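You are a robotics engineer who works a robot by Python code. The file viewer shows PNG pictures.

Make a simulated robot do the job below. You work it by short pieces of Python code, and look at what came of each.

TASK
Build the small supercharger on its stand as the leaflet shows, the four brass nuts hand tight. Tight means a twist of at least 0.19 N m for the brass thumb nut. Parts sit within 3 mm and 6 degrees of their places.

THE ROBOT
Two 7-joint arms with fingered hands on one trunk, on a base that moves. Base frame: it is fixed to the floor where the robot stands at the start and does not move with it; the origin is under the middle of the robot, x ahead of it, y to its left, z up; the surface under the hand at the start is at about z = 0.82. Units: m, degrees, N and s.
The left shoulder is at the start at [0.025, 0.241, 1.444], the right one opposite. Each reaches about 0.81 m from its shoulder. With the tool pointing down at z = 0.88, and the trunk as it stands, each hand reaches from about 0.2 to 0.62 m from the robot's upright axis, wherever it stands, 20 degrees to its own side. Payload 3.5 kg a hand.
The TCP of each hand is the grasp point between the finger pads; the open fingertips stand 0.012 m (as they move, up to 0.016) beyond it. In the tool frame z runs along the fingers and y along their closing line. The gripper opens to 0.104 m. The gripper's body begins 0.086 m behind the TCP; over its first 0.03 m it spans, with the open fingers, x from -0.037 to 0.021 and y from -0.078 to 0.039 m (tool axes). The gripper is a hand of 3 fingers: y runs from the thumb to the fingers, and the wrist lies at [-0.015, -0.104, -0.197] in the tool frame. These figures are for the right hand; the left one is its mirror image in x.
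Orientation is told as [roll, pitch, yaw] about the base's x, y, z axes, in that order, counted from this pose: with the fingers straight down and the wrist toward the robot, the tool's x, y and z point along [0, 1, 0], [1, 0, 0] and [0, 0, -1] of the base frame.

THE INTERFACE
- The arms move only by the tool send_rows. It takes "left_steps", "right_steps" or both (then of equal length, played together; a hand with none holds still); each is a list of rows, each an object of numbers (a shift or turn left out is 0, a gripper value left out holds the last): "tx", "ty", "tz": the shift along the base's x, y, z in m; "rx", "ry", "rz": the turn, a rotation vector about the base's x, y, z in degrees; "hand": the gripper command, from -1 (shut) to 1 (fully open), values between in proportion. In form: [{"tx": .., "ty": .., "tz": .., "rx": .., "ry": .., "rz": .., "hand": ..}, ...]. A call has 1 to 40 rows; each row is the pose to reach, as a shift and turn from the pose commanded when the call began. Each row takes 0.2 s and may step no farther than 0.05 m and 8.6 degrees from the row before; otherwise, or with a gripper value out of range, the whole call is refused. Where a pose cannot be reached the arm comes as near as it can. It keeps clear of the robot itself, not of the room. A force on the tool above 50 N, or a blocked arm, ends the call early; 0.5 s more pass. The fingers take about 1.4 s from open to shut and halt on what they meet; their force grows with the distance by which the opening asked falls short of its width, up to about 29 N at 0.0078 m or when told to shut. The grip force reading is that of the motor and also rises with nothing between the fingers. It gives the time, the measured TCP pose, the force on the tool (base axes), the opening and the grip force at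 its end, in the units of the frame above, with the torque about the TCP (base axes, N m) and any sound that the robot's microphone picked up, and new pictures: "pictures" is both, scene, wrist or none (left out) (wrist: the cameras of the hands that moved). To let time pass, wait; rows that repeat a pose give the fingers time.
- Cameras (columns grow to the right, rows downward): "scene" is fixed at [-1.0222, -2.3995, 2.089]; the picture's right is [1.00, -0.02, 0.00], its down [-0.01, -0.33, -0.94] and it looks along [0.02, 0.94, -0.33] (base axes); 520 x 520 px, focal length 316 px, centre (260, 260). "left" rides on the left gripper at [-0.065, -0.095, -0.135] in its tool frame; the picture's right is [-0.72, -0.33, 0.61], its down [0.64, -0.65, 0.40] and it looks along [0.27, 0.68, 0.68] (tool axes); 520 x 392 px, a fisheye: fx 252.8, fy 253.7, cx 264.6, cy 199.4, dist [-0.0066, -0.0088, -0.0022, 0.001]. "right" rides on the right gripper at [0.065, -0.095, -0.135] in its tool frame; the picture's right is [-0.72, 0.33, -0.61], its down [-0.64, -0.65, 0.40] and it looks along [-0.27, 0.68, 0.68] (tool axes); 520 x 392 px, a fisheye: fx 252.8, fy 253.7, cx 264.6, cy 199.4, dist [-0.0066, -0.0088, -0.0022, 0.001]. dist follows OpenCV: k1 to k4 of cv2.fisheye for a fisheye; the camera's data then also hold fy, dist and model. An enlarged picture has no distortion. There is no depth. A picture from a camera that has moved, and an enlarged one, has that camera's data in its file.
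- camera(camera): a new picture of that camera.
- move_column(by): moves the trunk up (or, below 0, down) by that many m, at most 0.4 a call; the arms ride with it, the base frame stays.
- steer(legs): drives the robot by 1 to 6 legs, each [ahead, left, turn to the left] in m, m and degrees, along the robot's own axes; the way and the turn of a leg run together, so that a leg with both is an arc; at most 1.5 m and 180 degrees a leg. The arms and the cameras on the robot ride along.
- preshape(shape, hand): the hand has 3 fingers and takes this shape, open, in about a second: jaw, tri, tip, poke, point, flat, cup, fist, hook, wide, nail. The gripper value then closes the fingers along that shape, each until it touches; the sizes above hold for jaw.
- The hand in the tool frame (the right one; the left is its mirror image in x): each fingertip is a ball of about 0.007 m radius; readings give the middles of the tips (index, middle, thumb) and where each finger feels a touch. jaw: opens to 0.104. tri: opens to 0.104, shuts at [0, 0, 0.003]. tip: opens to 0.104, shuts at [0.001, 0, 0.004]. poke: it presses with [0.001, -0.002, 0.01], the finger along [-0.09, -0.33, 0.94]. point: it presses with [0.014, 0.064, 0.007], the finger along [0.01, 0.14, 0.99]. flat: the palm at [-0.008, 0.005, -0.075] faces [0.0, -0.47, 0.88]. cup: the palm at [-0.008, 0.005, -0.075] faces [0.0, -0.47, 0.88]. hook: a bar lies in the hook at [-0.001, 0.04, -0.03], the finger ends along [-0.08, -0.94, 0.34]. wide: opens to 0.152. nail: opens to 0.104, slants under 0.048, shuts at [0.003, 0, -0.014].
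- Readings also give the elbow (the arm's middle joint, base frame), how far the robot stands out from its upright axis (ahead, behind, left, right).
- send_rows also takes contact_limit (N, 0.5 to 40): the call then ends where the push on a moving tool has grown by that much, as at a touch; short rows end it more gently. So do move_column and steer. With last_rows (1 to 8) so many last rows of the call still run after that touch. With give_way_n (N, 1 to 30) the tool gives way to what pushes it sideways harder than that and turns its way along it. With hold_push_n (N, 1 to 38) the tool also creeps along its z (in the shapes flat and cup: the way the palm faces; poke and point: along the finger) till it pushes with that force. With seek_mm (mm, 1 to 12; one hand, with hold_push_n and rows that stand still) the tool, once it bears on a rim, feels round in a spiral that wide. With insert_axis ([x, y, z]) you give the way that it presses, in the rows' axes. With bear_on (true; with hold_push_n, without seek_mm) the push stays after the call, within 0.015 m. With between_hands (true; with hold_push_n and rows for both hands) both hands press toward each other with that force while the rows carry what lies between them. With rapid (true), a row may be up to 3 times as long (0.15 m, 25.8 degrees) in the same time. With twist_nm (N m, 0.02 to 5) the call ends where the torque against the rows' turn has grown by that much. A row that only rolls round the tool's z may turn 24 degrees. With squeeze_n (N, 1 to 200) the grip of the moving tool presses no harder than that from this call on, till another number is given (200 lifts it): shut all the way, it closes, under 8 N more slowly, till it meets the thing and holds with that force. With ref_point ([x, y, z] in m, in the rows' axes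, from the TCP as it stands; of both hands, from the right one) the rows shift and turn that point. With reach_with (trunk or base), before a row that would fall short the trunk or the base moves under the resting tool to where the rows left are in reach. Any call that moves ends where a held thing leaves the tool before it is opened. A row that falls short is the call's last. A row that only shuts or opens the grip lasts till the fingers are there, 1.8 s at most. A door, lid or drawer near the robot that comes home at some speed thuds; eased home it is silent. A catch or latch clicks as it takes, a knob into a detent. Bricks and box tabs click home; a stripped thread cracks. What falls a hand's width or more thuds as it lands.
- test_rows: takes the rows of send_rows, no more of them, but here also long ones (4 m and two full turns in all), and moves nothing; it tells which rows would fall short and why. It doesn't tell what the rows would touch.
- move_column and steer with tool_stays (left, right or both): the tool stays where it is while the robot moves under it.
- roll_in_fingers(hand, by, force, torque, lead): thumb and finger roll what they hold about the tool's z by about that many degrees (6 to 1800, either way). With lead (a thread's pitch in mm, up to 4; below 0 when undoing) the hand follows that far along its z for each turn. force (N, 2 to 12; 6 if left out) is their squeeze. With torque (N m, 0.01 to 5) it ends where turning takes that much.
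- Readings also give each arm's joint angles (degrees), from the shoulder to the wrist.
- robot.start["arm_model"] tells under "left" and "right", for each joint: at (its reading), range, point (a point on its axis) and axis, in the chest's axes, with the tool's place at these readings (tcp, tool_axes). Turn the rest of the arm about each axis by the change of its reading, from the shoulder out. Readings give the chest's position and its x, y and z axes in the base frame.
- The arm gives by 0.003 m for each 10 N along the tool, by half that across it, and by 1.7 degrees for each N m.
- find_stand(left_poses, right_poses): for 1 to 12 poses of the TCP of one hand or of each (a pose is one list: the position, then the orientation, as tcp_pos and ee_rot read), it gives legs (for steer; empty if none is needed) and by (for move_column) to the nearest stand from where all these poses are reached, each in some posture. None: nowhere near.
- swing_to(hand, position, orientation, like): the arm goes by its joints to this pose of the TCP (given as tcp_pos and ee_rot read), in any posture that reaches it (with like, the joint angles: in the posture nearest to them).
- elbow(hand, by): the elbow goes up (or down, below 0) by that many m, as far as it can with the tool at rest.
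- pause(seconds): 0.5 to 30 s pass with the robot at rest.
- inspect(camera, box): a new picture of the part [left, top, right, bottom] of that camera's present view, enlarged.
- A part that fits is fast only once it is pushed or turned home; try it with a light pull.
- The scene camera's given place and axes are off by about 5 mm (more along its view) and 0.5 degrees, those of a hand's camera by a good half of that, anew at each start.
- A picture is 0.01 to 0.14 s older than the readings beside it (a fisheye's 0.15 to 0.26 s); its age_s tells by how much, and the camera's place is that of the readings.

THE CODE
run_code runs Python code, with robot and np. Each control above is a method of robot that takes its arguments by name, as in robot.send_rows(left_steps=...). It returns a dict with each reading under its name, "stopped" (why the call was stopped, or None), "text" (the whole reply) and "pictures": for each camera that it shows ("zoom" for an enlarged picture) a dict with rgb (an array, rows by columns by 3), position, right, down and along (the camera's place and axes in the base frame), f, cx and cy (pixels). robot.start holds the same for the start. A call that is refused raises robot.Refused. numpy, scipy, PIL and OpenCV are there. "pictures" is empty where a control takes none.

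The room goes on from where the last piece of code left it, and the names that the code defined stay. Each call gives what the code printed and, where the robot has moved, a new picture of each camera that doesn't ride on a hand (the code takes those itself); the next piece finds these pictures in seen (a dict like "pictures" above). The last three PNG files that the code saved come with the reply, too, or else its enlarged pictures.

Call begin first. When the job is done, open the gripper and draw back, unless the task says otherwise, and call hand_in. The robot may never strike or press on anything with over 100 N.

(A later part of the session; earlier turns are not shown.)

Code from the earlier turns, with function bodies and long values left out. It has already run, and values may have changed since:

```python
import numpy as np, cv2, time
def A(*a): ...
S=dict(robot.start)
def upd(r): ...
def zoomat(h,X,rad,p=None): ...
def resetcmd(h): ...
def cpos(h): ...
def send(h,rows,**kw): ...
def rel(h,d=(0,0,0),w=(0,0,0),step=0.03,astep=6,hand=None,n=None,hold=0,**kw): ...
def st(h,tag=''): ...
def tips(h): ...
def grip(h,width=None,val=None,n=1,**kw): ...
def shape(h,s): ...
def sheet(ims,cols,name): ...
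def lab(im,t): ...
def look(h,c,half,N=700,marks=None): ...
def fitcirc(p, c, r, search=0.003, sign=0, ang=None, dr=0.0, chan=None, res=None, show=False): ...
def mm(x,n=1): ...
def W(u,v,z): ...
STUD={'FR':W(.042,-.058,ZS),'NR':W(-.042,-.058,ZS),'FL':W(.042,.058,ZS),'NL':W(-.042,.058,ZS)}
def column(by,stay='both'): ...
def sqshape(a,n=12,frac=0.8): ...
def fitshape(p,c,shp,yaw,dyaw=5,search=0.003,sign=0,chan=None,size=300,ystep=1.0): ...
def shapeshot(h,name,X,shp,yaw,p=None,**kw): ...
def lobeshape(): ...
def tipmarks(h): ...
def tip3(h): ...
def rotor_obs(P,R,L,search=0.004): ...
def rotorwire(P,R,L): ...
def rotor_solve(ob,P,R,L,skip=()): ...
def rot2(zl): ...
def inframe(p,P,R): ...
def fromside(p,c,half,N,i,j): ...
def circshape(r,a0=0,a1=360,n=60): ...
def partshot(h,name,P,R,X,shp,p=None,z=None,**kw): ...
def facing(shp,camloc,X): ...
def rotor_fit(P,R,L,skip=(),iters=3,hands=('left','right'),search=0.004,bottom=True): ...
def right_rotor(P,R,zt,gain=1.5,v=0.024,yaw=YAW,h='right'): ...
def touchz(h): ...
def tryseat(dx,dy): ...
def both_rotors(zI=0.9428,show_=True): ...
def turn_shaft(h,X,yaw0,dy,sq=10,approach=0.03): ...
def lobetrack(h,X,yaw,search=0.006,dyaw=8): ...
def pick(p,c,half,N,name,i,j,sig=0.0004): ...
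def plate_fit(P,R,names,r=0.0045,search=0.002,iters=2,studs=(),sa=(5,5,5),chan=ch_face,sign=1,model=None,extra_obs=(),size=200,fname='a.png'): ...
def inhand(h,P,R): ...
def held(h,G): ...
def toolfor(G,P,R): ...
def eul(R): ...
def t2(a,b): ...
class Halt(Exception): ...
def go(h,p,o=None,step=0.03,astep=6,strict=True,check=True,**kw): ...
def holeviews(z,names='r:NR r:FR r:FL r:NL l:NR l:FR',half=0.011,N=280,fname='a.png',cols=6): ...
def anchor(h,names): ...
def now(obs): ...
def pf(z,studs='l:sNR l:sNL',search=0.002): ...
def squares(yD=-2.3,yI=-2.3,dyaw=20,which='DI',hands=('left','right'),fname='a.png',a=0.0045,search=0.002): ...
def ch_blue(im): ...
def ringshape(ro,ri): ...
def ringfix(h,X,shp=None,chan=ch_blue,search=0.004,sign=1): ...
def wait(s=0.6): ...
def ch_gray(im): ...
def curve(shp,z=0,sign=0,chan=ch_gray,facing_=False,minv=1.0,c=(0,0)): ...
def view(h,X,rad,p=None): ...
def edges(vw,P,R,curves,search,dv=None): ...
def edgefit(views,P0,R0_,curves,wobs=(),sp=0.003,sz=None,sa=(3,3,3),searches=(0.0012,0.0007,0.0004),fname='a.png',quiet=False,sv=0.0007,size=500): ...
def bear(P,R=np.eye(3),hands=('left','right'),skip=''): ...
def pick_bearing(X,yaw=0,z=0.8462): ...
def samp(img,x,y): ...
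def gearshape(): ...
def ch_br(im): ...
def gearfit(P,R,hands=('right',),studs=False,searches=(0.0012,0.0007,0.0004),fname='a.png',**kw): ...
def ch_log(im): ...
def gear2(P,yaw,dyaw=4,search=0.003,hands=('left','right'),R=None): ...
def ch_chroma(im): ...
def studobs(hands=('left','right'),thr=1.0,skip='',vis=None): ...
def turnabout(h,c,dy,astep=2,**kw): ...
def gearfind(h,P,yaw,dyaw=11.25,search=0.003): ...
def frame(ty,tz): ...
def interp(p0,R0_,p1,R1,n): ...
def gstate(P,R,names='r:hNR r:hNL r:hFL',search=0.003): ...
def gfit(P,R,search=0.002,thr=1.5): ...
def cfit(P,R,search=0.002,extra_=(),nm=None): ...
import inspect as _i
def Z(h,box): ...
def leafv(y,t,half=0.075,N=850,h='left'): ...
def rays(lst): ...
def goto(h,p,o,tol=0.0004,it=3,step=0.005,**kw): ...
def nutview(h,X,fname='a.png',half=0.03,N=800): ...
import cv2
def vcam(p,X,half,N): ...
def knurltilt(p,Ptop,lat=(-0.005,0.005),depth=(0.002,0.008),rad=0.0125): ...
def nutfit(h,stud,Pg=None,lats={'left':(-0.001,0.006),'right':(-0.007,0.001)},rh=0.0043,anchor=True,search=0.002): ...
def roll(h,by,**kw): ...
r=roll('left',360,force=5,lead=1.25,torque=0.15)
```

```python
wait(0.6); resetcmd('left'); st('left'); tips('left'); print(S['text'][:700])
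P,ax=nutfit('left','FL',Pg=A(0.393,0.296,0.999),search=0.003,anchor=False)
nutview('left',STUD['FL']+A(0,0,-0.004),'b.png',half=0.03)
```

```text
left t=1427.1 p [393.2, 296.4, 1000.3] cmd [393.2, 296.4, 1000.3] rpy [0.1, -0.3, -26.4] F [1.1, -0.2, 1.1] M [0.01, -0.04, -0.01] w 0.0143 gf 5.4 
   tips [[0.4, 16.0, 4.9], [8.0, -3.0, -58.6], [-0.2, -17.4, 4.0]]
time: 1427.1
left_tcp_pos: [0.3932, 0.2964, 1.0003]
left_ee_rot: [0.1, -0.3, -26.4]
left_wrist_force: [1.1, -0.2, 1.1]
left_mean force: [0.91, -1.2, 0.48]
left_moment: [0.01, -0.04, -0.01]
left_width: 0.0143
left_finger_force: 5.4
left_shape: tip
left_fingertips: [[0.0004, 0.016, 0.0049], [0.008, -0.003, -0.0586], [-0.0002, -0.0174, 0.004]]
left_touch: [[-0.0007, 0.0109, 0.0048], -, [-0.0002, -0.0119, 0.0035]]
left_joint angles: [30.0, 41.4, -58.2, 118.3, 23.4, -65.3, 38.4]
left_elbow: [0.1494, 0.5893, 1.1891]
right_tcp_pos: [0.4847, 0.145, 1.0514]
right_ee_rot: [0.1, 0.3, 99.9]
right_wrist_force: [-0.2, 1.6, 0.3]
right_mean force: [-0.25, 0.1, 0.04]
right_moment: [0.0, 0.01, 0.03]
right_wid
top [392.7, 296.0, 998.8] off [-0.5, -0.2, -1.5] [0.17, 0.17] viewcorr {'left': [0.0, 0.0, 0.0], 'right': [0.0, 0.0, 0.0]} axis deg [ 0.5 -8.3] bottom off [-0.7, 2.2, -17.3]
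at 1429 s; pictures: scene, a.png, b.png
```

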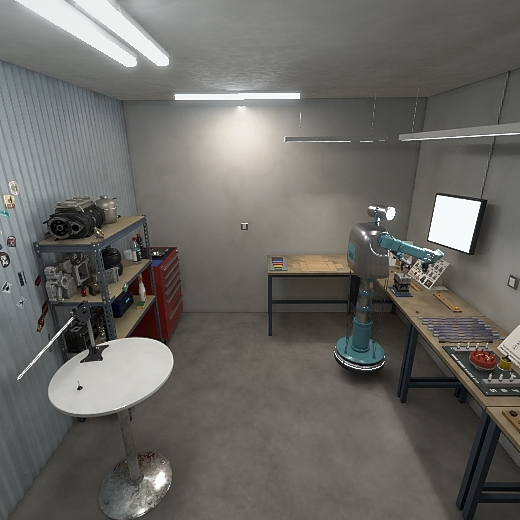

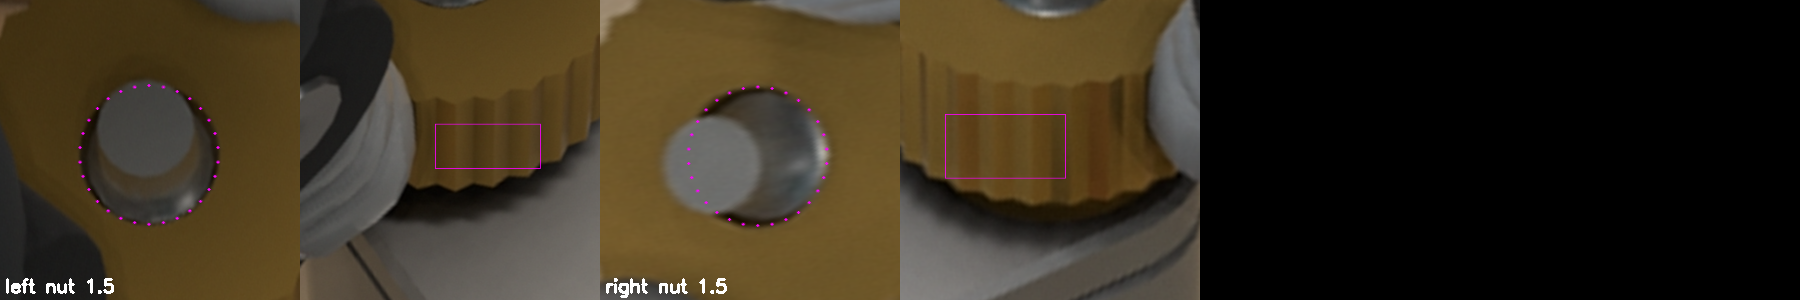

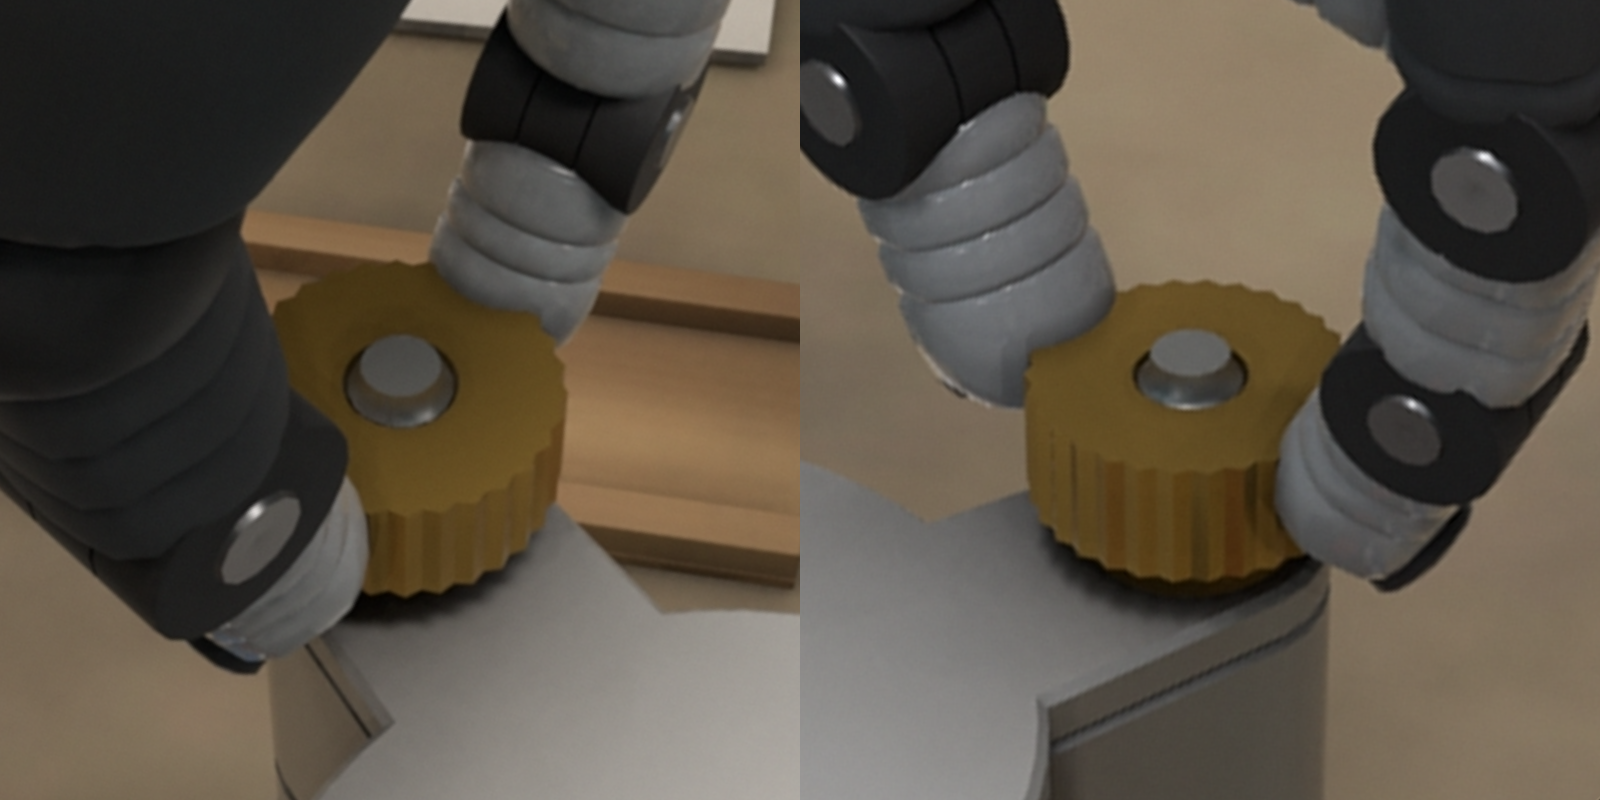

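```python
grip('left',0.032,n=3); st('left'); tips('left')
goto('left',(0.3930,0.2961,0.9972),[0,0,-45],it=1)
t0=S['time']
try:
    r=roll('left',120,force=10,lead=1.25,torque=0.25); print(r['stopped'], S['time']-t0)
except robot.Refused as e:
    print('refused',e); wait(0.6); resetcmd('left'); st('left')
wait(0.6); tips('left')
nutview('left',STUD['FL']+A(0,0,-0.004),'b.png',half=0.03)
```

```text
left t=1433.0 p [393.1, 296.8, 1000.0] cmd [393.2, 296.4, 1000.3] rpy [0.1, -0.2, -26.4] F [-0.1, 0.7, 0.5] M [0.0, 0.0, -0.01] w 0.0317 gf 0.0 
   tips [[-0.6, 23.7, 3.8], [9.2, -3.5, -47.5], [0.0, -23.9, 2.4]]
 left t=1436.4 p [393.6, 296.1, 996.7] cmd [393.4, 295.8, 997.8] rpy [-0.1, 0.2, -44.9] F [0.5, -0.4, 0.1] M [0.0, 0.03, 0.01] w 0.032 gf 0.0 
refused the controller broke the call off; the robot may have moved
 left t=1466.9 p [381.1, 284.3, 998.4] cmd [381.1, 284.3, 998.4] rpy [-0.1, 0.2, -25.0] F [-1.7, -1.5, 0.7] M [-0.01, -0.01, -0.01] w 0.0 gf 5.5 
   tips [[-1.2, 6.7, 4.7], [8.6, -4.1, -58.2], [-1.4, -2.7, 3.2]]
at 1469 s; pictures: scene, b.png
```

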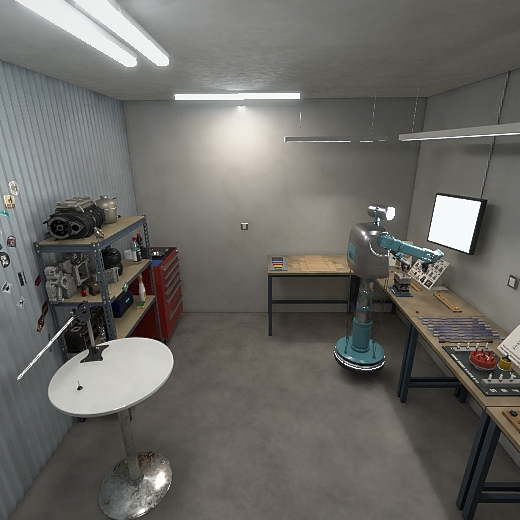

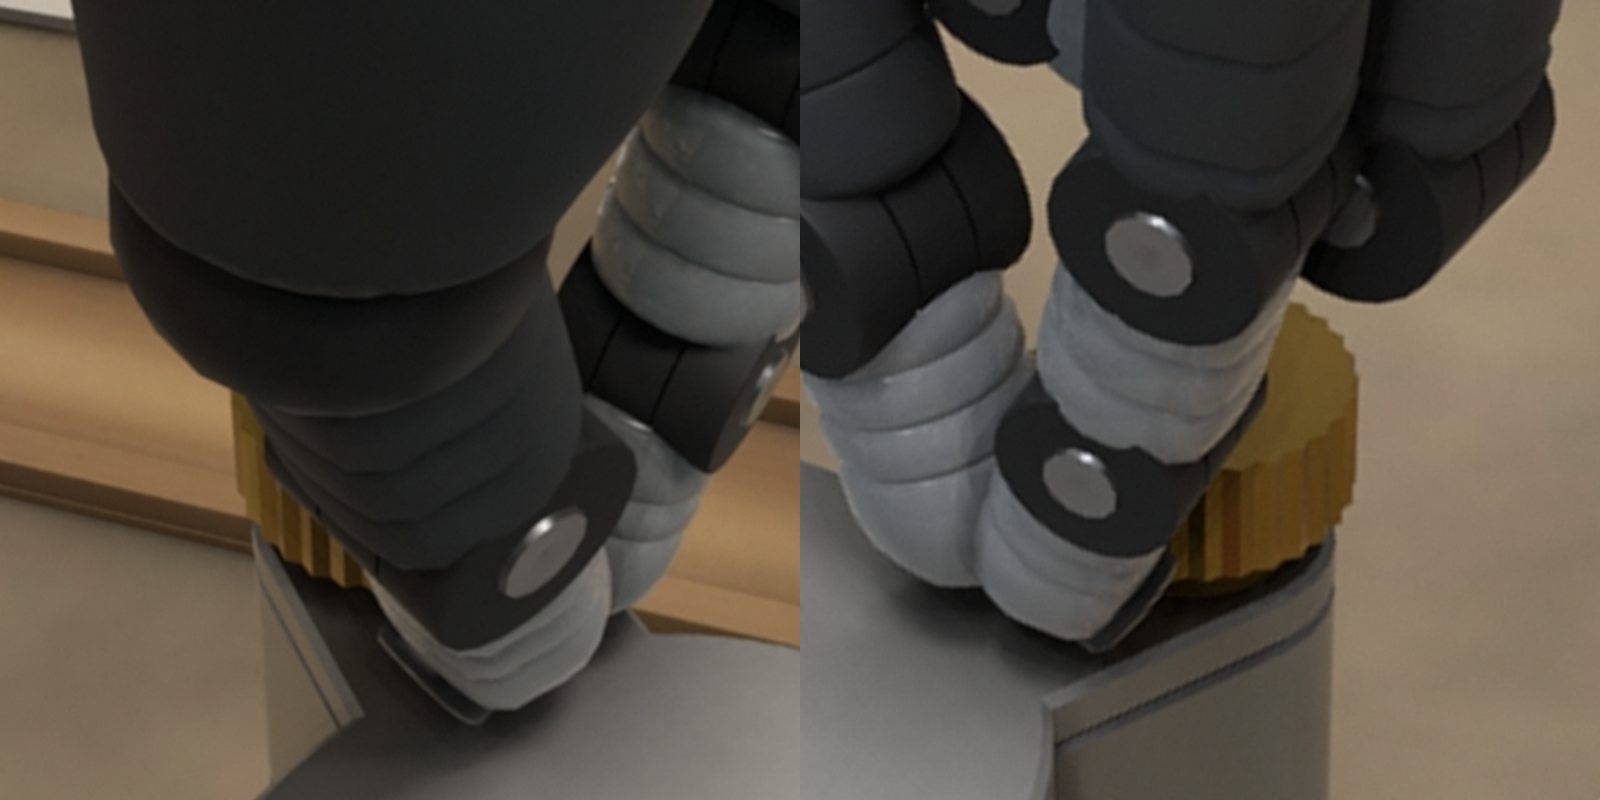

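```python
rel('left',[-0.002,-0.002,0.001],step=0.002,contact_limit=5); st('left')
rel('left',[0,0,0.035],step=0.005,contact_limit=5); st('left')
shape('left','tri'); grip('left',0.040,squeeze_n=6); tips('left')
go('left',(0.393,0.296,1.04),[0,0,-35]); wait(0.6); st('left'); tips('left')
p1,i1=look('left',W(0,0,0.97),0.09,800)
p2,i2=look('right',W(0,0,0.97),0.09,800)
sheet([i1,i2],2,'b.png')
VIS='l:sNL l:sNR l:sFR r:sFR r:sNR r:sNL'
ob=studobs(thr=1.2)
for o in ob: print(o[0] if isinstance(o,(list,tuple)) else o)
```

```text
[170, 168, 167],
        [169, 167, 167],
        [168, 167, 166]],

       [[ 82,  78,  73],
        [ 83,  79,  74],
        [ 82,  78,  74],
        ...,
        [169, 167, 166],
        [169, 166, 166],
        [168, 166, 166]],

       [[ 82,  78,  72],
        [ 82,  77,  72],
        [ 82,  77,  73],
        ...,
        [169, 167, 166],
        [168, 167, 166],
        [167, 166, 166]]], shape=(520, 520, 3), dtype=uint8), 'raw': {'position': array([0.438 , 0.0411, 1.1873]), 'right': array([0.6534, 0.4482, 0.6101]), 'down': array([ 0.7429, -0.5346, -0.4029]), 'along': array([ 0.1456,  0.7164, -0.6823]), 'f': 1939.9, 'cx': 1538.4, 'cy': 1209.6, 'age_s': 0.229, 'rgb': array([[[ 62,  58,  54],
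        [ 62,  58,  53],
        [ 63,  60,  54],
        ...,
        [ 44,  41,  37],
        [ 42,  40,  36],
        [ 43,  40,  36]],

       [[ 62,  57,  53],
        [ 63,  59,  55],
        [ 62,  58,  53],
        ...,
        [ 42,  38,  36],
        [ 43,  39,  36],
        [ 42,  39,  36]],

       [[ 63,  58,  54],
        [ 64,  59,  54],
        [ 62,  58,  53],
        ...,
        [ 44,  40,  38],
        [ 42,  39,  37],
        [ 43,  39,  37]],

       ...,

       [[ 82,  77,  73],
        [ 82,  77,  73],
        [ 82,  78,  74],
        ...,
        [170, 168, 167],
        [169, 167, 167],
        [168, 167, 166]],

       [[ 82,  78,  73],
        [ 83,  79,  74],
        [ 82,  78,  74],
        ...,
        [169, 167, 166],
        [169, 166, 166],
        [168, 166, 166]],

       [[ 82,  78,  72],
        [ 82,  77,  72],
        [ 82,  77,  73],
        ...,
        [169, 167, 166],
        [168, 167, 166],
        [167, 166, 166]]], shape=(520, 520, 3), dtype=uint8)}, 'h': 'right', 'tcp': array([0.4847, 0.1452, 1.0514]), 'tR': array([[-9.85109397e-01, -1.71926744e-01, -8.19126071e-04],
       [-1.71919836e-01,  9.85095823e-01, -5.45806168e-03],
       [ 1.74530444e-03, -5.23596383e-03, -9.99984769e-01]]), 'cmd': (array([0.4849    , 0.14503333, 1.05046667]), array([[-9.84908795e-01, -1.73073950e-01, -2.71981668e-04],
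       [-1.73073182e-01,  9.84907286e-01, -1.81951901e-03],
       [ 5.82788067e-04, -1.74498754e-03, -9.99998308e-01]]), 3), 'T': (array([0.48505034, 0.14518567, 1.05127582]), array([[-0.98506   , -0.17220796, -0.00109776],
       [-0.17220183,  0.98505232, -0.00429535],
       [ 0.00182104, -0.00404214, -0.99999017]]))}, 'Y': array([0.30404878, 0.1840206 , 1.0003    ]), 'sc': np.float64(2.785934920801582), 'uv': array([275.91193605, 268.22927505]), 'vis': array([[[ 53,  49,  45],
        [ 53,  49,  45],
        [ 52,  48,  44],
        ...,
        [112, 114, 117],
        [101, 104, 105],
        [ 88,  91,  92]],

       [[ 52,  49,  44],
        [ 51,  48,  43],
        [ 52,  48,  43],
        ...,
        [133, 136, 138],
        [119, 122, 124],
        [103, 106, 108]],

       [[ 52,  48,  43],
        [ 51,  47,  42],
        [ 53,  48,  43],
        ...,
        [149, 152, 154],
        [134, 137, 139],
        [117, 120, 122]],

       ...,

       [[ 56,  52,  48],
        [ 56,  52,  48],
        [ 55,  51,  46],
        ...,
        [ 62,  57,  53],
        [ 63,  59,  54],
        [ 63,  59,  54]],

       [[ 55,  52,  47],
        [ 56,  52,  47],
        [ 56,  52,  47],
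        ...,
        [ 63,  58,  54],
        [ 63,  58,  54],
        [ 63,  58,  53]],

       [[ 55,  52,  47],
        [ 56,  52,  47],
        [ 56,  52,  48],
        ...,
        [ 63,  58,  54],
        [ 63,  58,  54],
        [ 64,  58,  54]]], shape=(200, 200, 3), dtype=uint8), 't': 1478.4}
{'name': 'sNL', 'h': 'right', 'p': {'position': array([0.43693975, 0.04059608, 1.18633353]), 'right': array([0.65056577, 0.44781679, 0.61337126]), 'down': array([ 0.74445238, -0.53575144, -0.39844831]), 'along': array([ 0.15018269,  0.71584252, -0.68191982]), 'f': 1939.9, 'cx': 810.4, 'cy': 1329.9, 'age_s': 0.236, 'rgb': array([[[ 47,  44,  44],
        [ 48,  46,  45],
        [ 47,  45,  44],
        ...,
        [136, 119,  98],
        [135, 117,  95],
        [135, 116,  94]],

       [[ 47,  44,  44],
        [ 48,  45,  45],
        [ 47,  45,  45],
        ...,
        [135, 117,  96],
        [135, 117,  96],
        [135, 117,  96]],

       [[ 47,  45,  44],
        [ 47,  45,  44],
        [ 46,  44,  43],
        ...,
        [136, 118,  97],
        [136, 117,  96],
        [135, 117,  96]],

       ...,

       [[160, 158, 156],
        [159, 158, 156],
        [158, 157, 156],
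        ...,
        [115, 101,  82],
        [115, 101,  82],
        [116, 101,  82]],

       [[161, 159, 157],
        [161, 158, 157],
        [159, 157, 156],
        ...,
        [114, 100,  82],
        [115, 101,  83],
        [115, 101,  82]],

       [[162, 159, 157],
        [161, 158, 157],
        [160, 158, 157],
        ...,
        [114,  99,  82],
        [115, 101,  83],
        [115, 102,  82]]], shape=(520, 520, 3), dtype=uint8), 'raw': {'position': array([0.438 , 0.0411, 1.1873]), 'right': array([0.6533, 0.4482, 0.6101]), 'down': array([ 0.7429, -0.5346, -0.4029]), 'along': array([ 0.1456,  0.7164, -0.6823]), 'f': 1939.9, 'cx': 810.9, 'cy': 1330.4, 'age_s': 0.236, 'rgb': array([[[ 47,  44,  44],
        [ 48,  46,  45],
        [ 47,  45,  44],
        ...,
        [136, 119,  98],
        [135, 117,  95],
        [135, 116,  94]],

       [[ 47,  44,  44],
        [ 48,  45,  45],
        [ 47,  45,  45],
        ...,
        [135, 117,  96],
        [135, 117,  96],
        [135, 117,  96]],

       [[ 47,  45,  44],
        [ 47,  45,  44],
        [ 46,  44,  43],
        ...,
        [136, 118,  97],
        [136, 117,  96],
        [135, 117,  96]],

       ...,

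       [[160, 158, 156],
        [159, 158, 156],
        [158, 157, 156],
        ...,
        [115, 101,  82],
        [115, 101,  82],
        [116, 101,  82]],

       [[161, 159, 157],
        [161, 158, 157],
        [159, 157, 156],
        ...,
        [114, 100,  82],
        [115, 101,  83],
        [115, 101,  82]],

       [[162, 159, 157],
        [161, 158, 157],
        [160, 158, 157],
        ...,
        [114,  99,  82],
        [115, 101,  83],
        [115, 102,  82]]], shape=(520, 520, 3), dtype=uint8)}, 'h': 'right', 'tcp': array([0.4847, 0.1452, 1.0514]), 'tR': array([[-9.85109397e-01, -1.71926744e-01, -8.19126071e-04],
       [-1.71919836e-01,  9.85095823e-01, -5.45806168e-03],
       [ 1.74530444e-03, -5.23596383e-03, -9.99984769e-01]]), 'cmd': (array([0.4849    , 0.14503333, 1.05046667]), array([[-9.84908795e-01, -1.73073950e-01, -2.71981668e-04],
       [-1.73073182e-01,  9.84907286e-01, -1.81951901e-03],
       [ 5.82788067e-04, -1.74498754e-03, -9.99998308e-01]]), 3), 'T': (array([0.48505057, 0.14518581, 1.051276  ]), array([[-0.98505865, -0.1722158 , -0.00108683],
       [-0.17220971,  0.98505095, -0.00429536],
       [ 0.00181031, -0.00404402, -0.99999018]]))}, 'Y': array([0.30852849, 0.29997917, 1.0003    ]), 'sc': np.float64(1.7765122749904616), 'uv': array([271.32372176, 268.59476818]), 'vis': array([[[61, 58, 54],
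        [61, 58, 54],
        [61, 58, 54],
        ...,
        [50, 49, 45],
        [52, 51, 46],
        [55, 54, 49]],

       [[61, 58, 54],
        [61, 58, 54],
        [62, 59, 54],
        ...,
        [53, 52, 48],
        [57, 56, 51],
        [60, 59, 54]],

       [[61, 59, 55],
        [62, 59, 55],
        [62, 59, 55],
        ...,
        [60, 58, 54],
        [64, 62, 58],
        [67, 65, 60]],

       ...,

       [[60, 57, 55],
        [60, 57, 54],
        [60, 57, 54],
        ...,
        [50, 49, 47],
        [50, 49, 47],
        [50, 49, 47]],

       [[61, 58, 55],
        [61, 58, 55],
        [61, 58, 54],
        ...,
        [49, 49, 47],
        [50, 49, 47],
        [50, 49, 47]],

       [[62, 58, 55],
        [62, 58, 54],
        [61, 58, 54],
        ...,
        [50, 49, 47],
        [50, 49, 47],
        [50, 49, 46]]], shape=(200, 200, 3), dtype=uint8), 't': 1478.4}
at 1483 s; pictures: scene, b.png, studs.png
```

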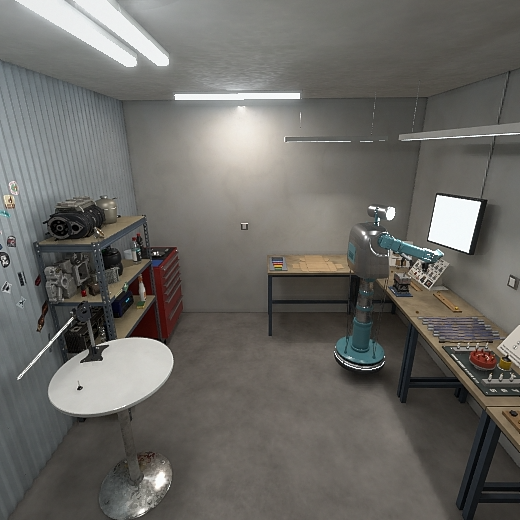

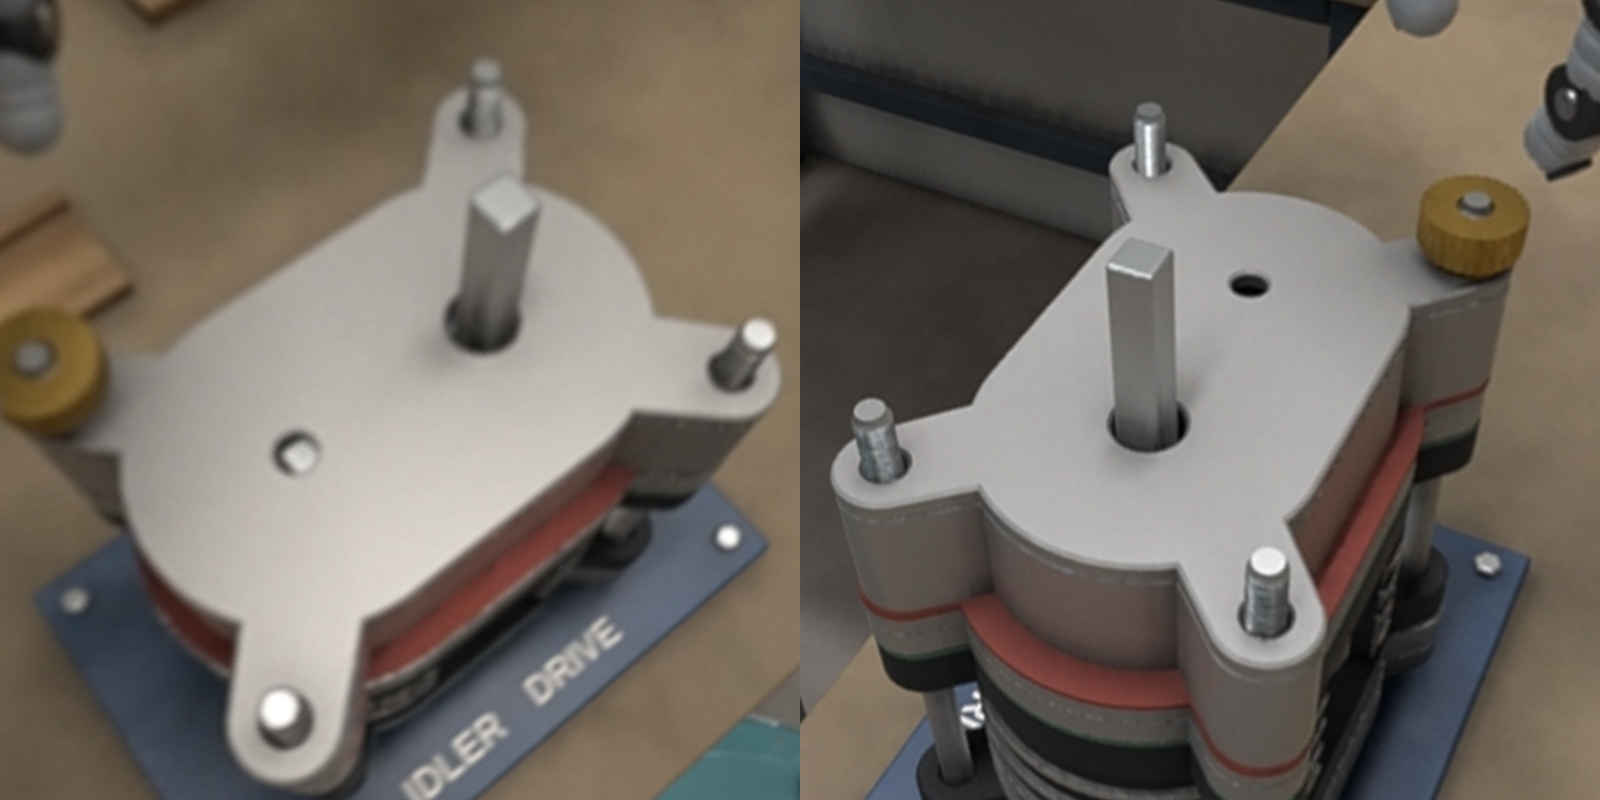

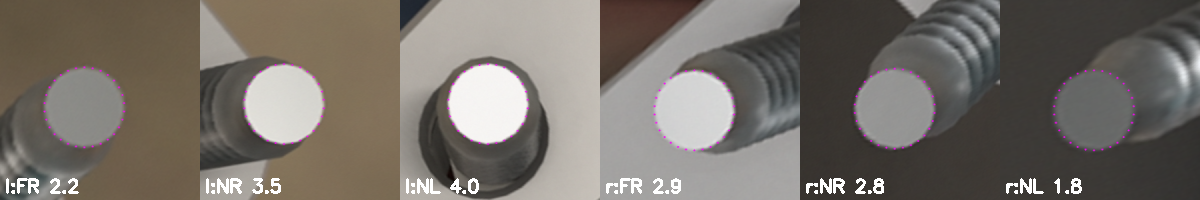

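```python
def circ3(T):
    (x1,y1),(x2,y2),(x3,y3)=T[:,:2]
    M_=np.array([[x2-x1,y2-y1],[x3-x1,y3-y1]])*2; b=np.array([x2*x2+y2*y2-x1*x1-y1*y1,x3*x3+y3*y3-x1*x1-y1*y1])
    c=np.linalg.solve(M_,b); return c,np.linalg.norm(T[0,:2]-c)
st('left')
for w in (0.034,0.024,0.016,0.034):
    grip('left',w,n=3); wait(0.5); T=np.array(S['left_fingertips']); c,r_=circ3(T); print(w,S['left_width'],mm(T[0]),mm(T[1]),mm(T[2]),mm(c),round(r_*1000,1))
```

```text
left t=1478.4 p [393.7, 296.1, 1040.2] cmd [393.2, 296.0, 1040.1] rpy [0.1, -0.1, -35.0] F [-0.2, -0.4, -0.2] M [-0.01, 0.0, 0.03] w 0.0398 gf 0.1 
0.034 0.0358 [-9.1, 24.3, 4.2] [8.9, 24.2, 3.8] [-0.1, -24.3, 2.8] [-0.2, 0.8] 25.1
0.024 0.0217 [-9.0, 19.4, 3.6] [9.7, 19.2, 3.8] [0.1, -20.2, 2.8] [0.2, 0.7] 20.9
0.016 0.0182 [-8.9, 14.8, 4.2] [9.2, 14.7, 4.1] [0.2, -16.2, 2.7] [0.1, 0.6] 16.8
0.034 0.035 [-9.1, 24.1, 3.2] [9.9, 24.1, 4.5] [0.0, -25.3, 2.6] [0.4, 0.3] 25.6
at 1493 s; pictures: scene
```

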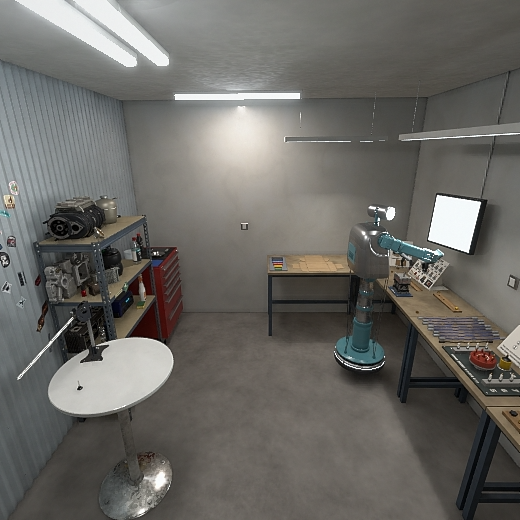

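```python
def mz(h,n=4):
    v=[];f=[]
    for k in range(n):
        wait(0.5); v.append(S[h+'_moment']); f.append(S[h+'_mean force'])
    return np.mean(v,0),np.mean(f,0)
go('left',(0.3932,0.2961,1.012),[0,0,-25],step=0.01)
goto('left',(0.3932,0.2961,0.9965),[0,0,-25],it=1,contact_limit=4)
print('free',mz('left'))
grip('left',0.010,n=4,squeeze_n=12); wait(0.6); st('left'); tips('left'); print(mm(touchz('left')[0]),touchz('left'))
print('held',mz('left'))
nutview('left',STUD['FL']+A(0,0,-0.004),'b.png',half=0.03)
```

```text
left t=1499.1 p [394.3, 297.1, 997.4] cmd [393.4, 296.6, 997.1] rpy [-0.2, 0.0, -25.4] F [-0.5, -0.1, -0.2] M [-0.01, 0.01, 0.01] w 0.0348 gf 0.1 
free (array([ 0.015 , -0.0075,  0.0075]), array([ 0.025 ,  0.005 , -0.0325]))
 left t=1504.2 p [394.0, 297.0, 997.2] cmd [393.4, 296.6, 997.1] rpy [-0.2, 0.0, -25.4] F [-1.4, -1.0, 0.1] M [-0.05, 0.02, -0.03] w 0.0181 gf 12.2 
   tips [[-8.9, 15.0, 3.9], [8.7, 14.7, 3.6], [0.4, -15.8, 3.8]]
[-6.5, 11.2, 3.8] [[-0.0065  0.0112  0.0038]
 [ 0.0057  0.0104  0.0032]
 [-0.0006 -0.0115  0.0035]]
held (array([-0.0025, -0.0125, -0.0275]), array([-1.225,  0.04 , -0.14 ]))
at 1508 s; pictures: scene, b.png
```

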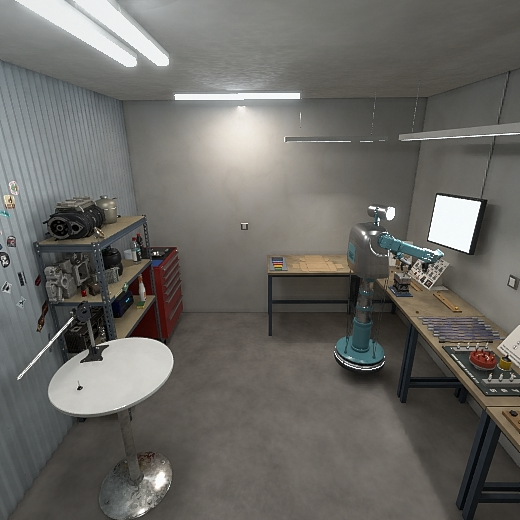

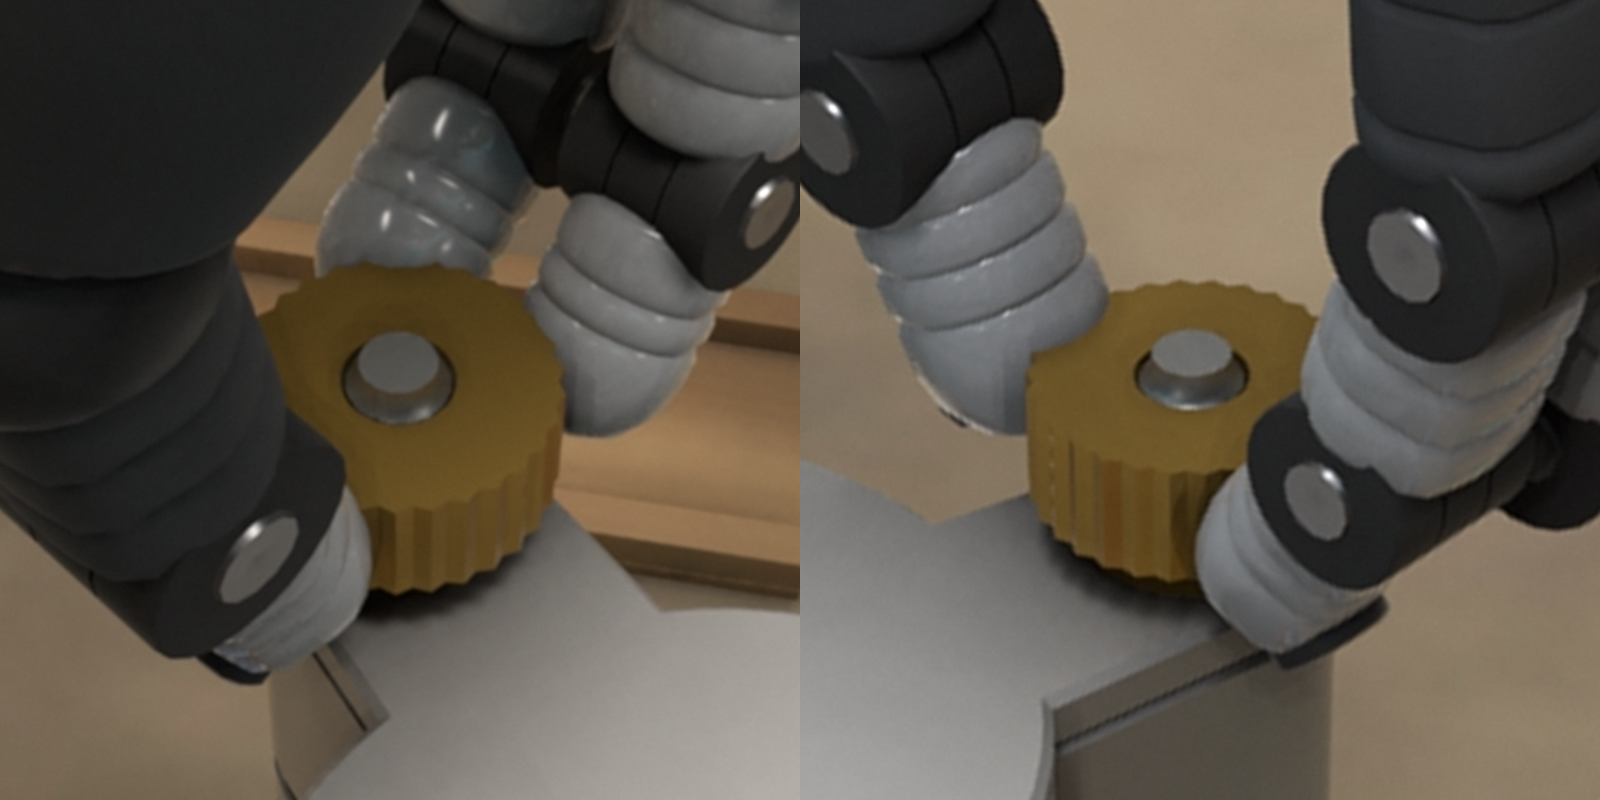

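```python
def strip(c,stud,ztop=0.998,half=0.015,N=360):
    X=STUD[stud].copy(); X[2]=ztop-0.004
    p=zoomat(c,X,half*1.2); return vcam(p,X,half,N)[0]
def twist(h,stud,vc,steps=6,da=4,lim=0.27,fname='a.png'):
    ims=[lab(strip(vc,stud),'0')]
    for k in range(steps):
        rel(h,[0,0,0],[0,0,-da],astep=da/2); M0=S[h+'_moment'][2]
        m,f=mz(h,2); T=np.array(S[h+'_fingertips'])
        print(k,'yaw %.1f'%S[h+'_ee_rot'][2],'Mz %.2f %.3f'%(M0,m[2]),'F',np.round(f,1),'w',S[h+'_width'],'gf',S[h+'_finger_force'],'tips',np.round(T[:,:2]*1000).astype(int).tolist(),S['stopped'] or '', S.get('sound',''))
        ims.append(lab(strip(vc,stud),'%.0f %.2f'%(S[h+'_ee_rot'][2],m[2])))
        if max(m[2],M0-0.03)>lim or np.linalg.norm(f)>10: break
    sheet(ims,5,fname)
twist('left','FL','right',steps=7)
```

```text
0 yaw -29.1 Mz -0.03 0.000 F [-2.8 -0.2  0.3] w 0.016 gf 11.5 tips [[-8, 14], [9, 14], [0, -17]]  
1 yaw -33.0 Mz 0.06 0.085 F [-2.6 -0.  -0. ] w 0.0165 gf 12.1 tips [[-8, 14], [9, 14], [-1, -16]]  
2 yaw -37.0 Mz 0.09 0.040 F [-3.5 -0.   0.5] w 0.0144 gf 11.4 tips [[-9, 12], [9, 11], [2, -14]]  
3 yaw -41.1 Mz 0.04 0.050 F [-2.8  0.5  0. ] w 0.0143 gf 12.0 tips [[-9, 12], [10, 12], [0, -12]]  
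4 yaw -45.0 Mz 0.06 0.030 F [-3.   0.6  0. ] w 0.0113 gf 7.6 tips [[-9, 12], [10, 10], [0, -12]]  
5 yaw -49.2 Mz 0.09 0.075 F [-1.6  1.7 -0.3] w 0.0125 gf 9.1 tips [[-9, 10], [9, 9], [0, -13]]  
6 yaw -53.1 Mz 0.03 0.015 F [-1.6  0.9  0.3] w 0.0116 gf 6.0 tips [[-9, 13], [9, 9], [0, -14]]
at 1528 s; pictures: scene, a.png
```

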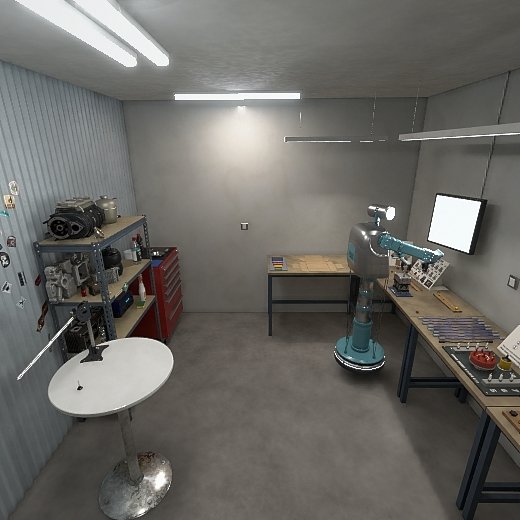

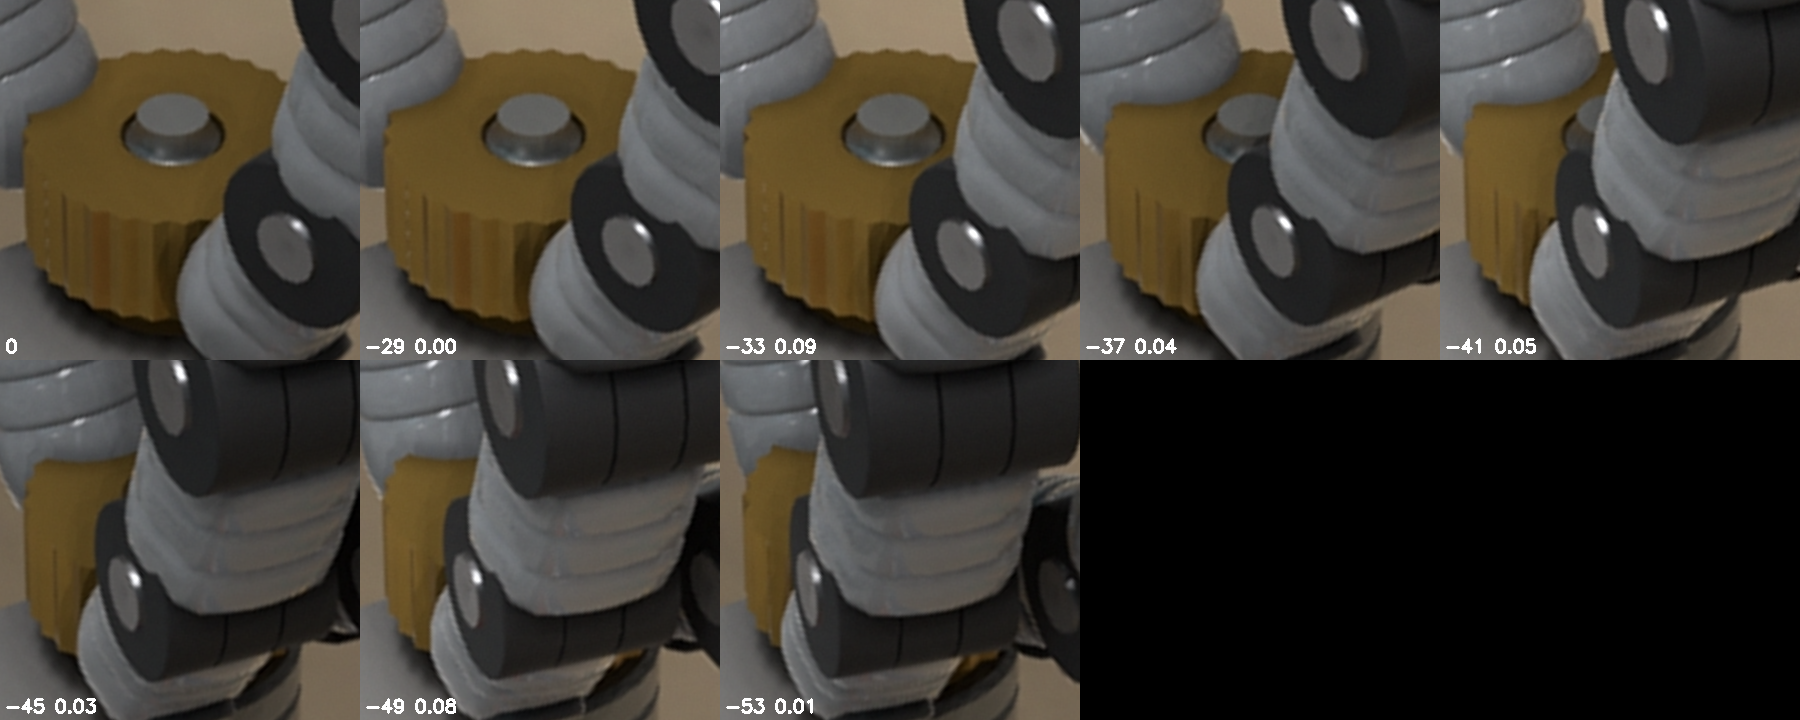

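```python
grip('left',0.036,n=3); wait(0.5); st('left'); tips('left')
ims=[lab(strip('right','FL'),'open')]
go('left',cpos('left'),[0,0,-20],astep=5)
goto('left',(0.3930,0.2960,0.9962),[0,0,-20],it=1,contact_limit=4)
ims.append(lab(strip('right','FL'),'open -20'))
grip('left',val=-1,n=4,squeeze_n=20); wait(0.6); st('left'); tips('left'); print(touchz('left'))
ims.append(lab(strip('right','FL'),'20N'))
wait(2); st('left'); tips('left')
ims.append(lab(strip('left','FL'),'20N'))
sheet(ims,4,'a.png')
```

```text
left t=1532.1 p [392.6, 297.5, 996.9] cmd [393.4, 297.1, 997.5] rpy [0.1, -0.1, -53.1] F [-1.1, 0.4, -0.1] M [0.01, 0.0, -0.01] w 0.0353 gf 0.1 
   tips [[-8.9, 25.1, 4.2], [9.8, 24.3, 4.1], [-0.9, -25.6, 2.8]]
 left t=1537.2 p [392.7, 295.4, 994.3] cmd [392.2, 295.5, 996.3] rpy [0.0, 0.3, -20.4] F [0.2, -0.9, -0.7] M [0.0, 0.0, -0.02] w 0.0353 gf 0.1 
 left t=1540.5 p [392.7, 295.3, 994.2] cmd [392.2, 295.5, 996.3] rpy [0.0, 0.3, -20.3] F [-2.7, -0.7, 0.4] M [0.03, 0.01, 0.01] w 0.0158 gf 20.5 
   tips [[-9.0, 13.4, 3.6], [8.6, 13.7, 4.1], [-0.4, -16.0, 2.2]]
[[-0.0083  0.0102  0.0039]
 [ 0.0073  0.0093  0.0037]
 [ 0.0001 -0.0123  0.0036]]
 left t=1543.0 p [392.7, 295.3, 994.2] cmd [392.2, 295.5, 996.3] rpy [0.0, 0.3, -20.3] F [-2.5, -0.5, 0.6] M [-0.02, 0.01, 0.02] w 0.0154 gf 20.8 
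   tips [[-9.0, 13.4, 3.6], [8.6, 13.7, 4.1], [0.0, -17.0, 2.9]]
at 1544 s; pictures: scene, a.png
```

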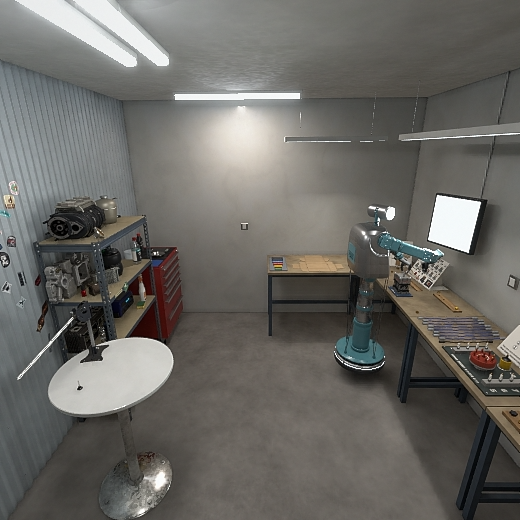

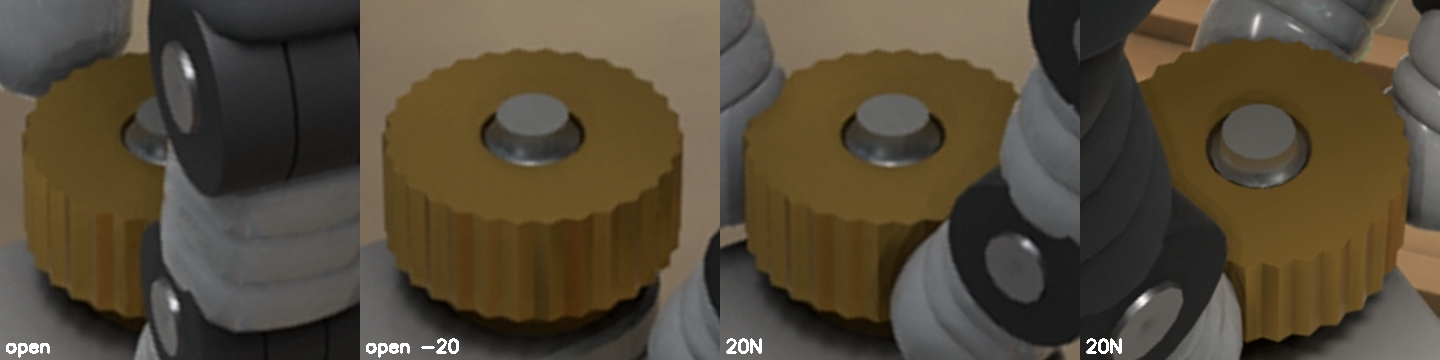

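```python
ims=[lab(strip('right','FL'),'0')]
m,f=mz('left',3); print(m,f)
for k in range(2):
    rel('left',[0,0,0],[0,0,-8],astep=1.0,twist_nm=0.24); st('left'); tips('left'); stp=S['stopped']
    m,f=mz('left',3); print(np.round(m,3),f)
    ims.append(lab(strip('right','FL'),'%.0f %.2f'%(S['left_ee_rot'][2],m[2])))
    if stp or m[2]>0.2: break
sheet(ims,4,'a.png')
```

```text
[-0.01333333 -0.01666667  0.02666667] [-1.34666667 -1.05333333  0.18      ]
 left t=1549.8 p [393.2, 295.2, 994.4] cmd [392.4, 295.5, 996.0] rpy [0.0, 0.3, -27.7] F [0.2, 2.1, 0.0] M [0.0, 0.05, 0.07] w 0.0153 gf 20.0 
   tips [[-9.0, 13.4, 3.6], [9.3, 13.2, 4.1], [0.0, -17.0, 2.9]]
[0.017 0.013 0.07 ] [-0.82333333  2.63666667 -0.2       ]
 left t=1554.0 p [393.1, 295.7, 994.2] cmd [392.5, 295.5, 995.7] rpy [0.0, 0.3, -35.4] F [-0.4, 1.9, 0.3] M [-0.01, 0.01, 0.11] w 0.0157 gf 19.8 
   tips [[-9.0, 13.4, 3.6], [8.6, 13.2, 3.5], [-0.6, -15.6, 3.6]]
[-0.007 -0.023  0.1  ] [-0.59666667  2.56666667  0.28      ]
at 1556 s; pictures: scene, a.png
```

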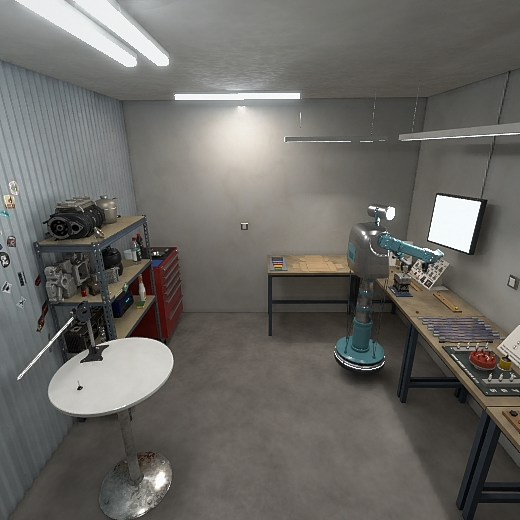

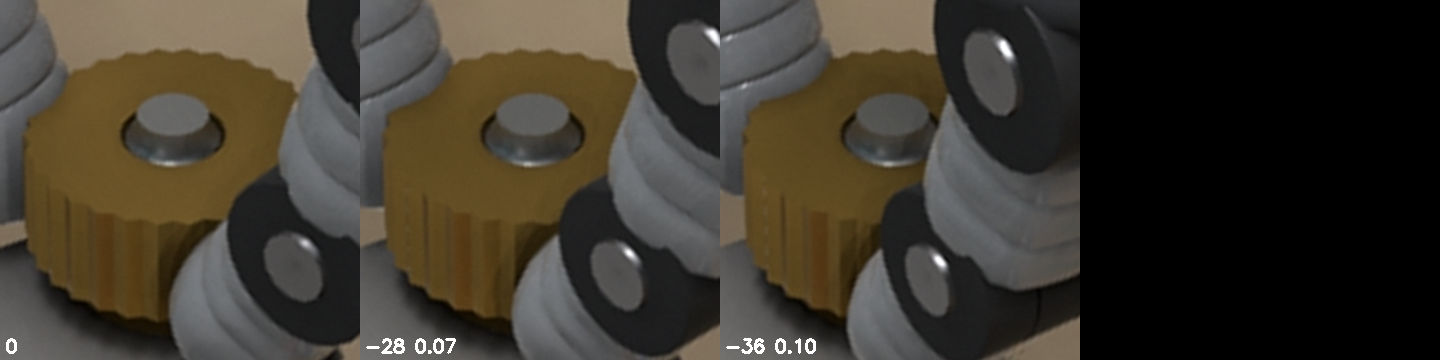

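```python
def sample(p,Pts):
    V=Pts-np.array(p['position']); x=V@np.array(p['right']); y=V@np.array(p['down']); z=V@np.array(p['along'])
    u=p['f']*x/z+p['cx']-0.5; v=p['f']*y/z+p['cy']-0.5
    return cv2.remap(p['rgb'],u.astype(np.float32),v.astype(np.float32),cv2.INTER_CUBIC)
def polar(c,stud,ztop=0.998,ctr=None,p=None):
    X=STUD[stud].copy(); X[2]=ztop
    p=p or zoomat(c,X,0.018)
    if ctr is None:
        r=fitcirc(p,STUD[stud],0.003,search=0.002); ctr=r[0].copy(); ctr[2]=ztop
    th=np.radians(np.arange(0,360,0.25)); rr=np.arange(0.0145,0.0095,-0.00005)
    Pts=ctr+np.stack([rr[:,None]*np.cos(th),rr[:,None]*np.sin(th),0*rr[:,None]*th],-1)
    return sample(p,Pts),ctr
ims=[]
im,ctr=polar('right','FL'); ims.append(lab(im,'%.1f'%S['left_ee_rot'][2]))
for k in range(5):
    rel('left',[0,0,0],[0,0,-3],astep=1.0,twist_nm=0.2); stp=S['stopped']
    m,f=mz('left',3); print(S['left_ee_rot'][2],np.round(m,3),np.round(f,1),S['left_width'],S['left_finger_force'],np.round(np.array(S['left_fingertips'])*1000,1).tolist(),stp or '')
    ims.append(lab(polar('right','FL',ctr=ctr)[0],'%.1f %.2f'%(S['left_ee_rot'][2],m[2])))
    if stp or m[2]>0.24: break
sheet(ims,1,'a.png')
```

```text
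-38.8 [ 0.02  -0.007  0.137] [-1.1  3.   0.1] 0.0144 20.3 [[-10.1, 13.0, 4.4], [8.2, 14.4, 4.3], [1.3, -16.3, 3.6]] 
-42.2 [-0.017  0.     0.033] [-0.5  3.2  0.2] 0.0148 20.2 [[-7.9, 13.6, 3.8], [8.7, 13.3, 4.1], [0.0, -15.4, 2.9]] 
-45.0 [-0.01  -0.     0.087] [-1.   3.3 -0.1] 0.0151 20.0 [[-7.9, 13.6, 3.8], [9.0, 12.1, 3.5], [-0.6, -16.0, 2.9]] 
-47.8 [-0.01  -0.007  0.12 ] [-0.5  3.1  0.1] 0.015 19.4 [[-7.9, 13.6, 3.8], [9.0, 12.1, 3.5], [-0.6, -16.0, 2.9]] 
-51.0 [-0.013 -0.013  0.12 ] [-0.4  2.8  0. ] 0.0143 19.9 [[-7.9, 13.6, 3.8], [9.0, 12.1, 3.5], [-0.6, -16.0, 2.9]]
at 1575 s; pictures: scene, a.png
```

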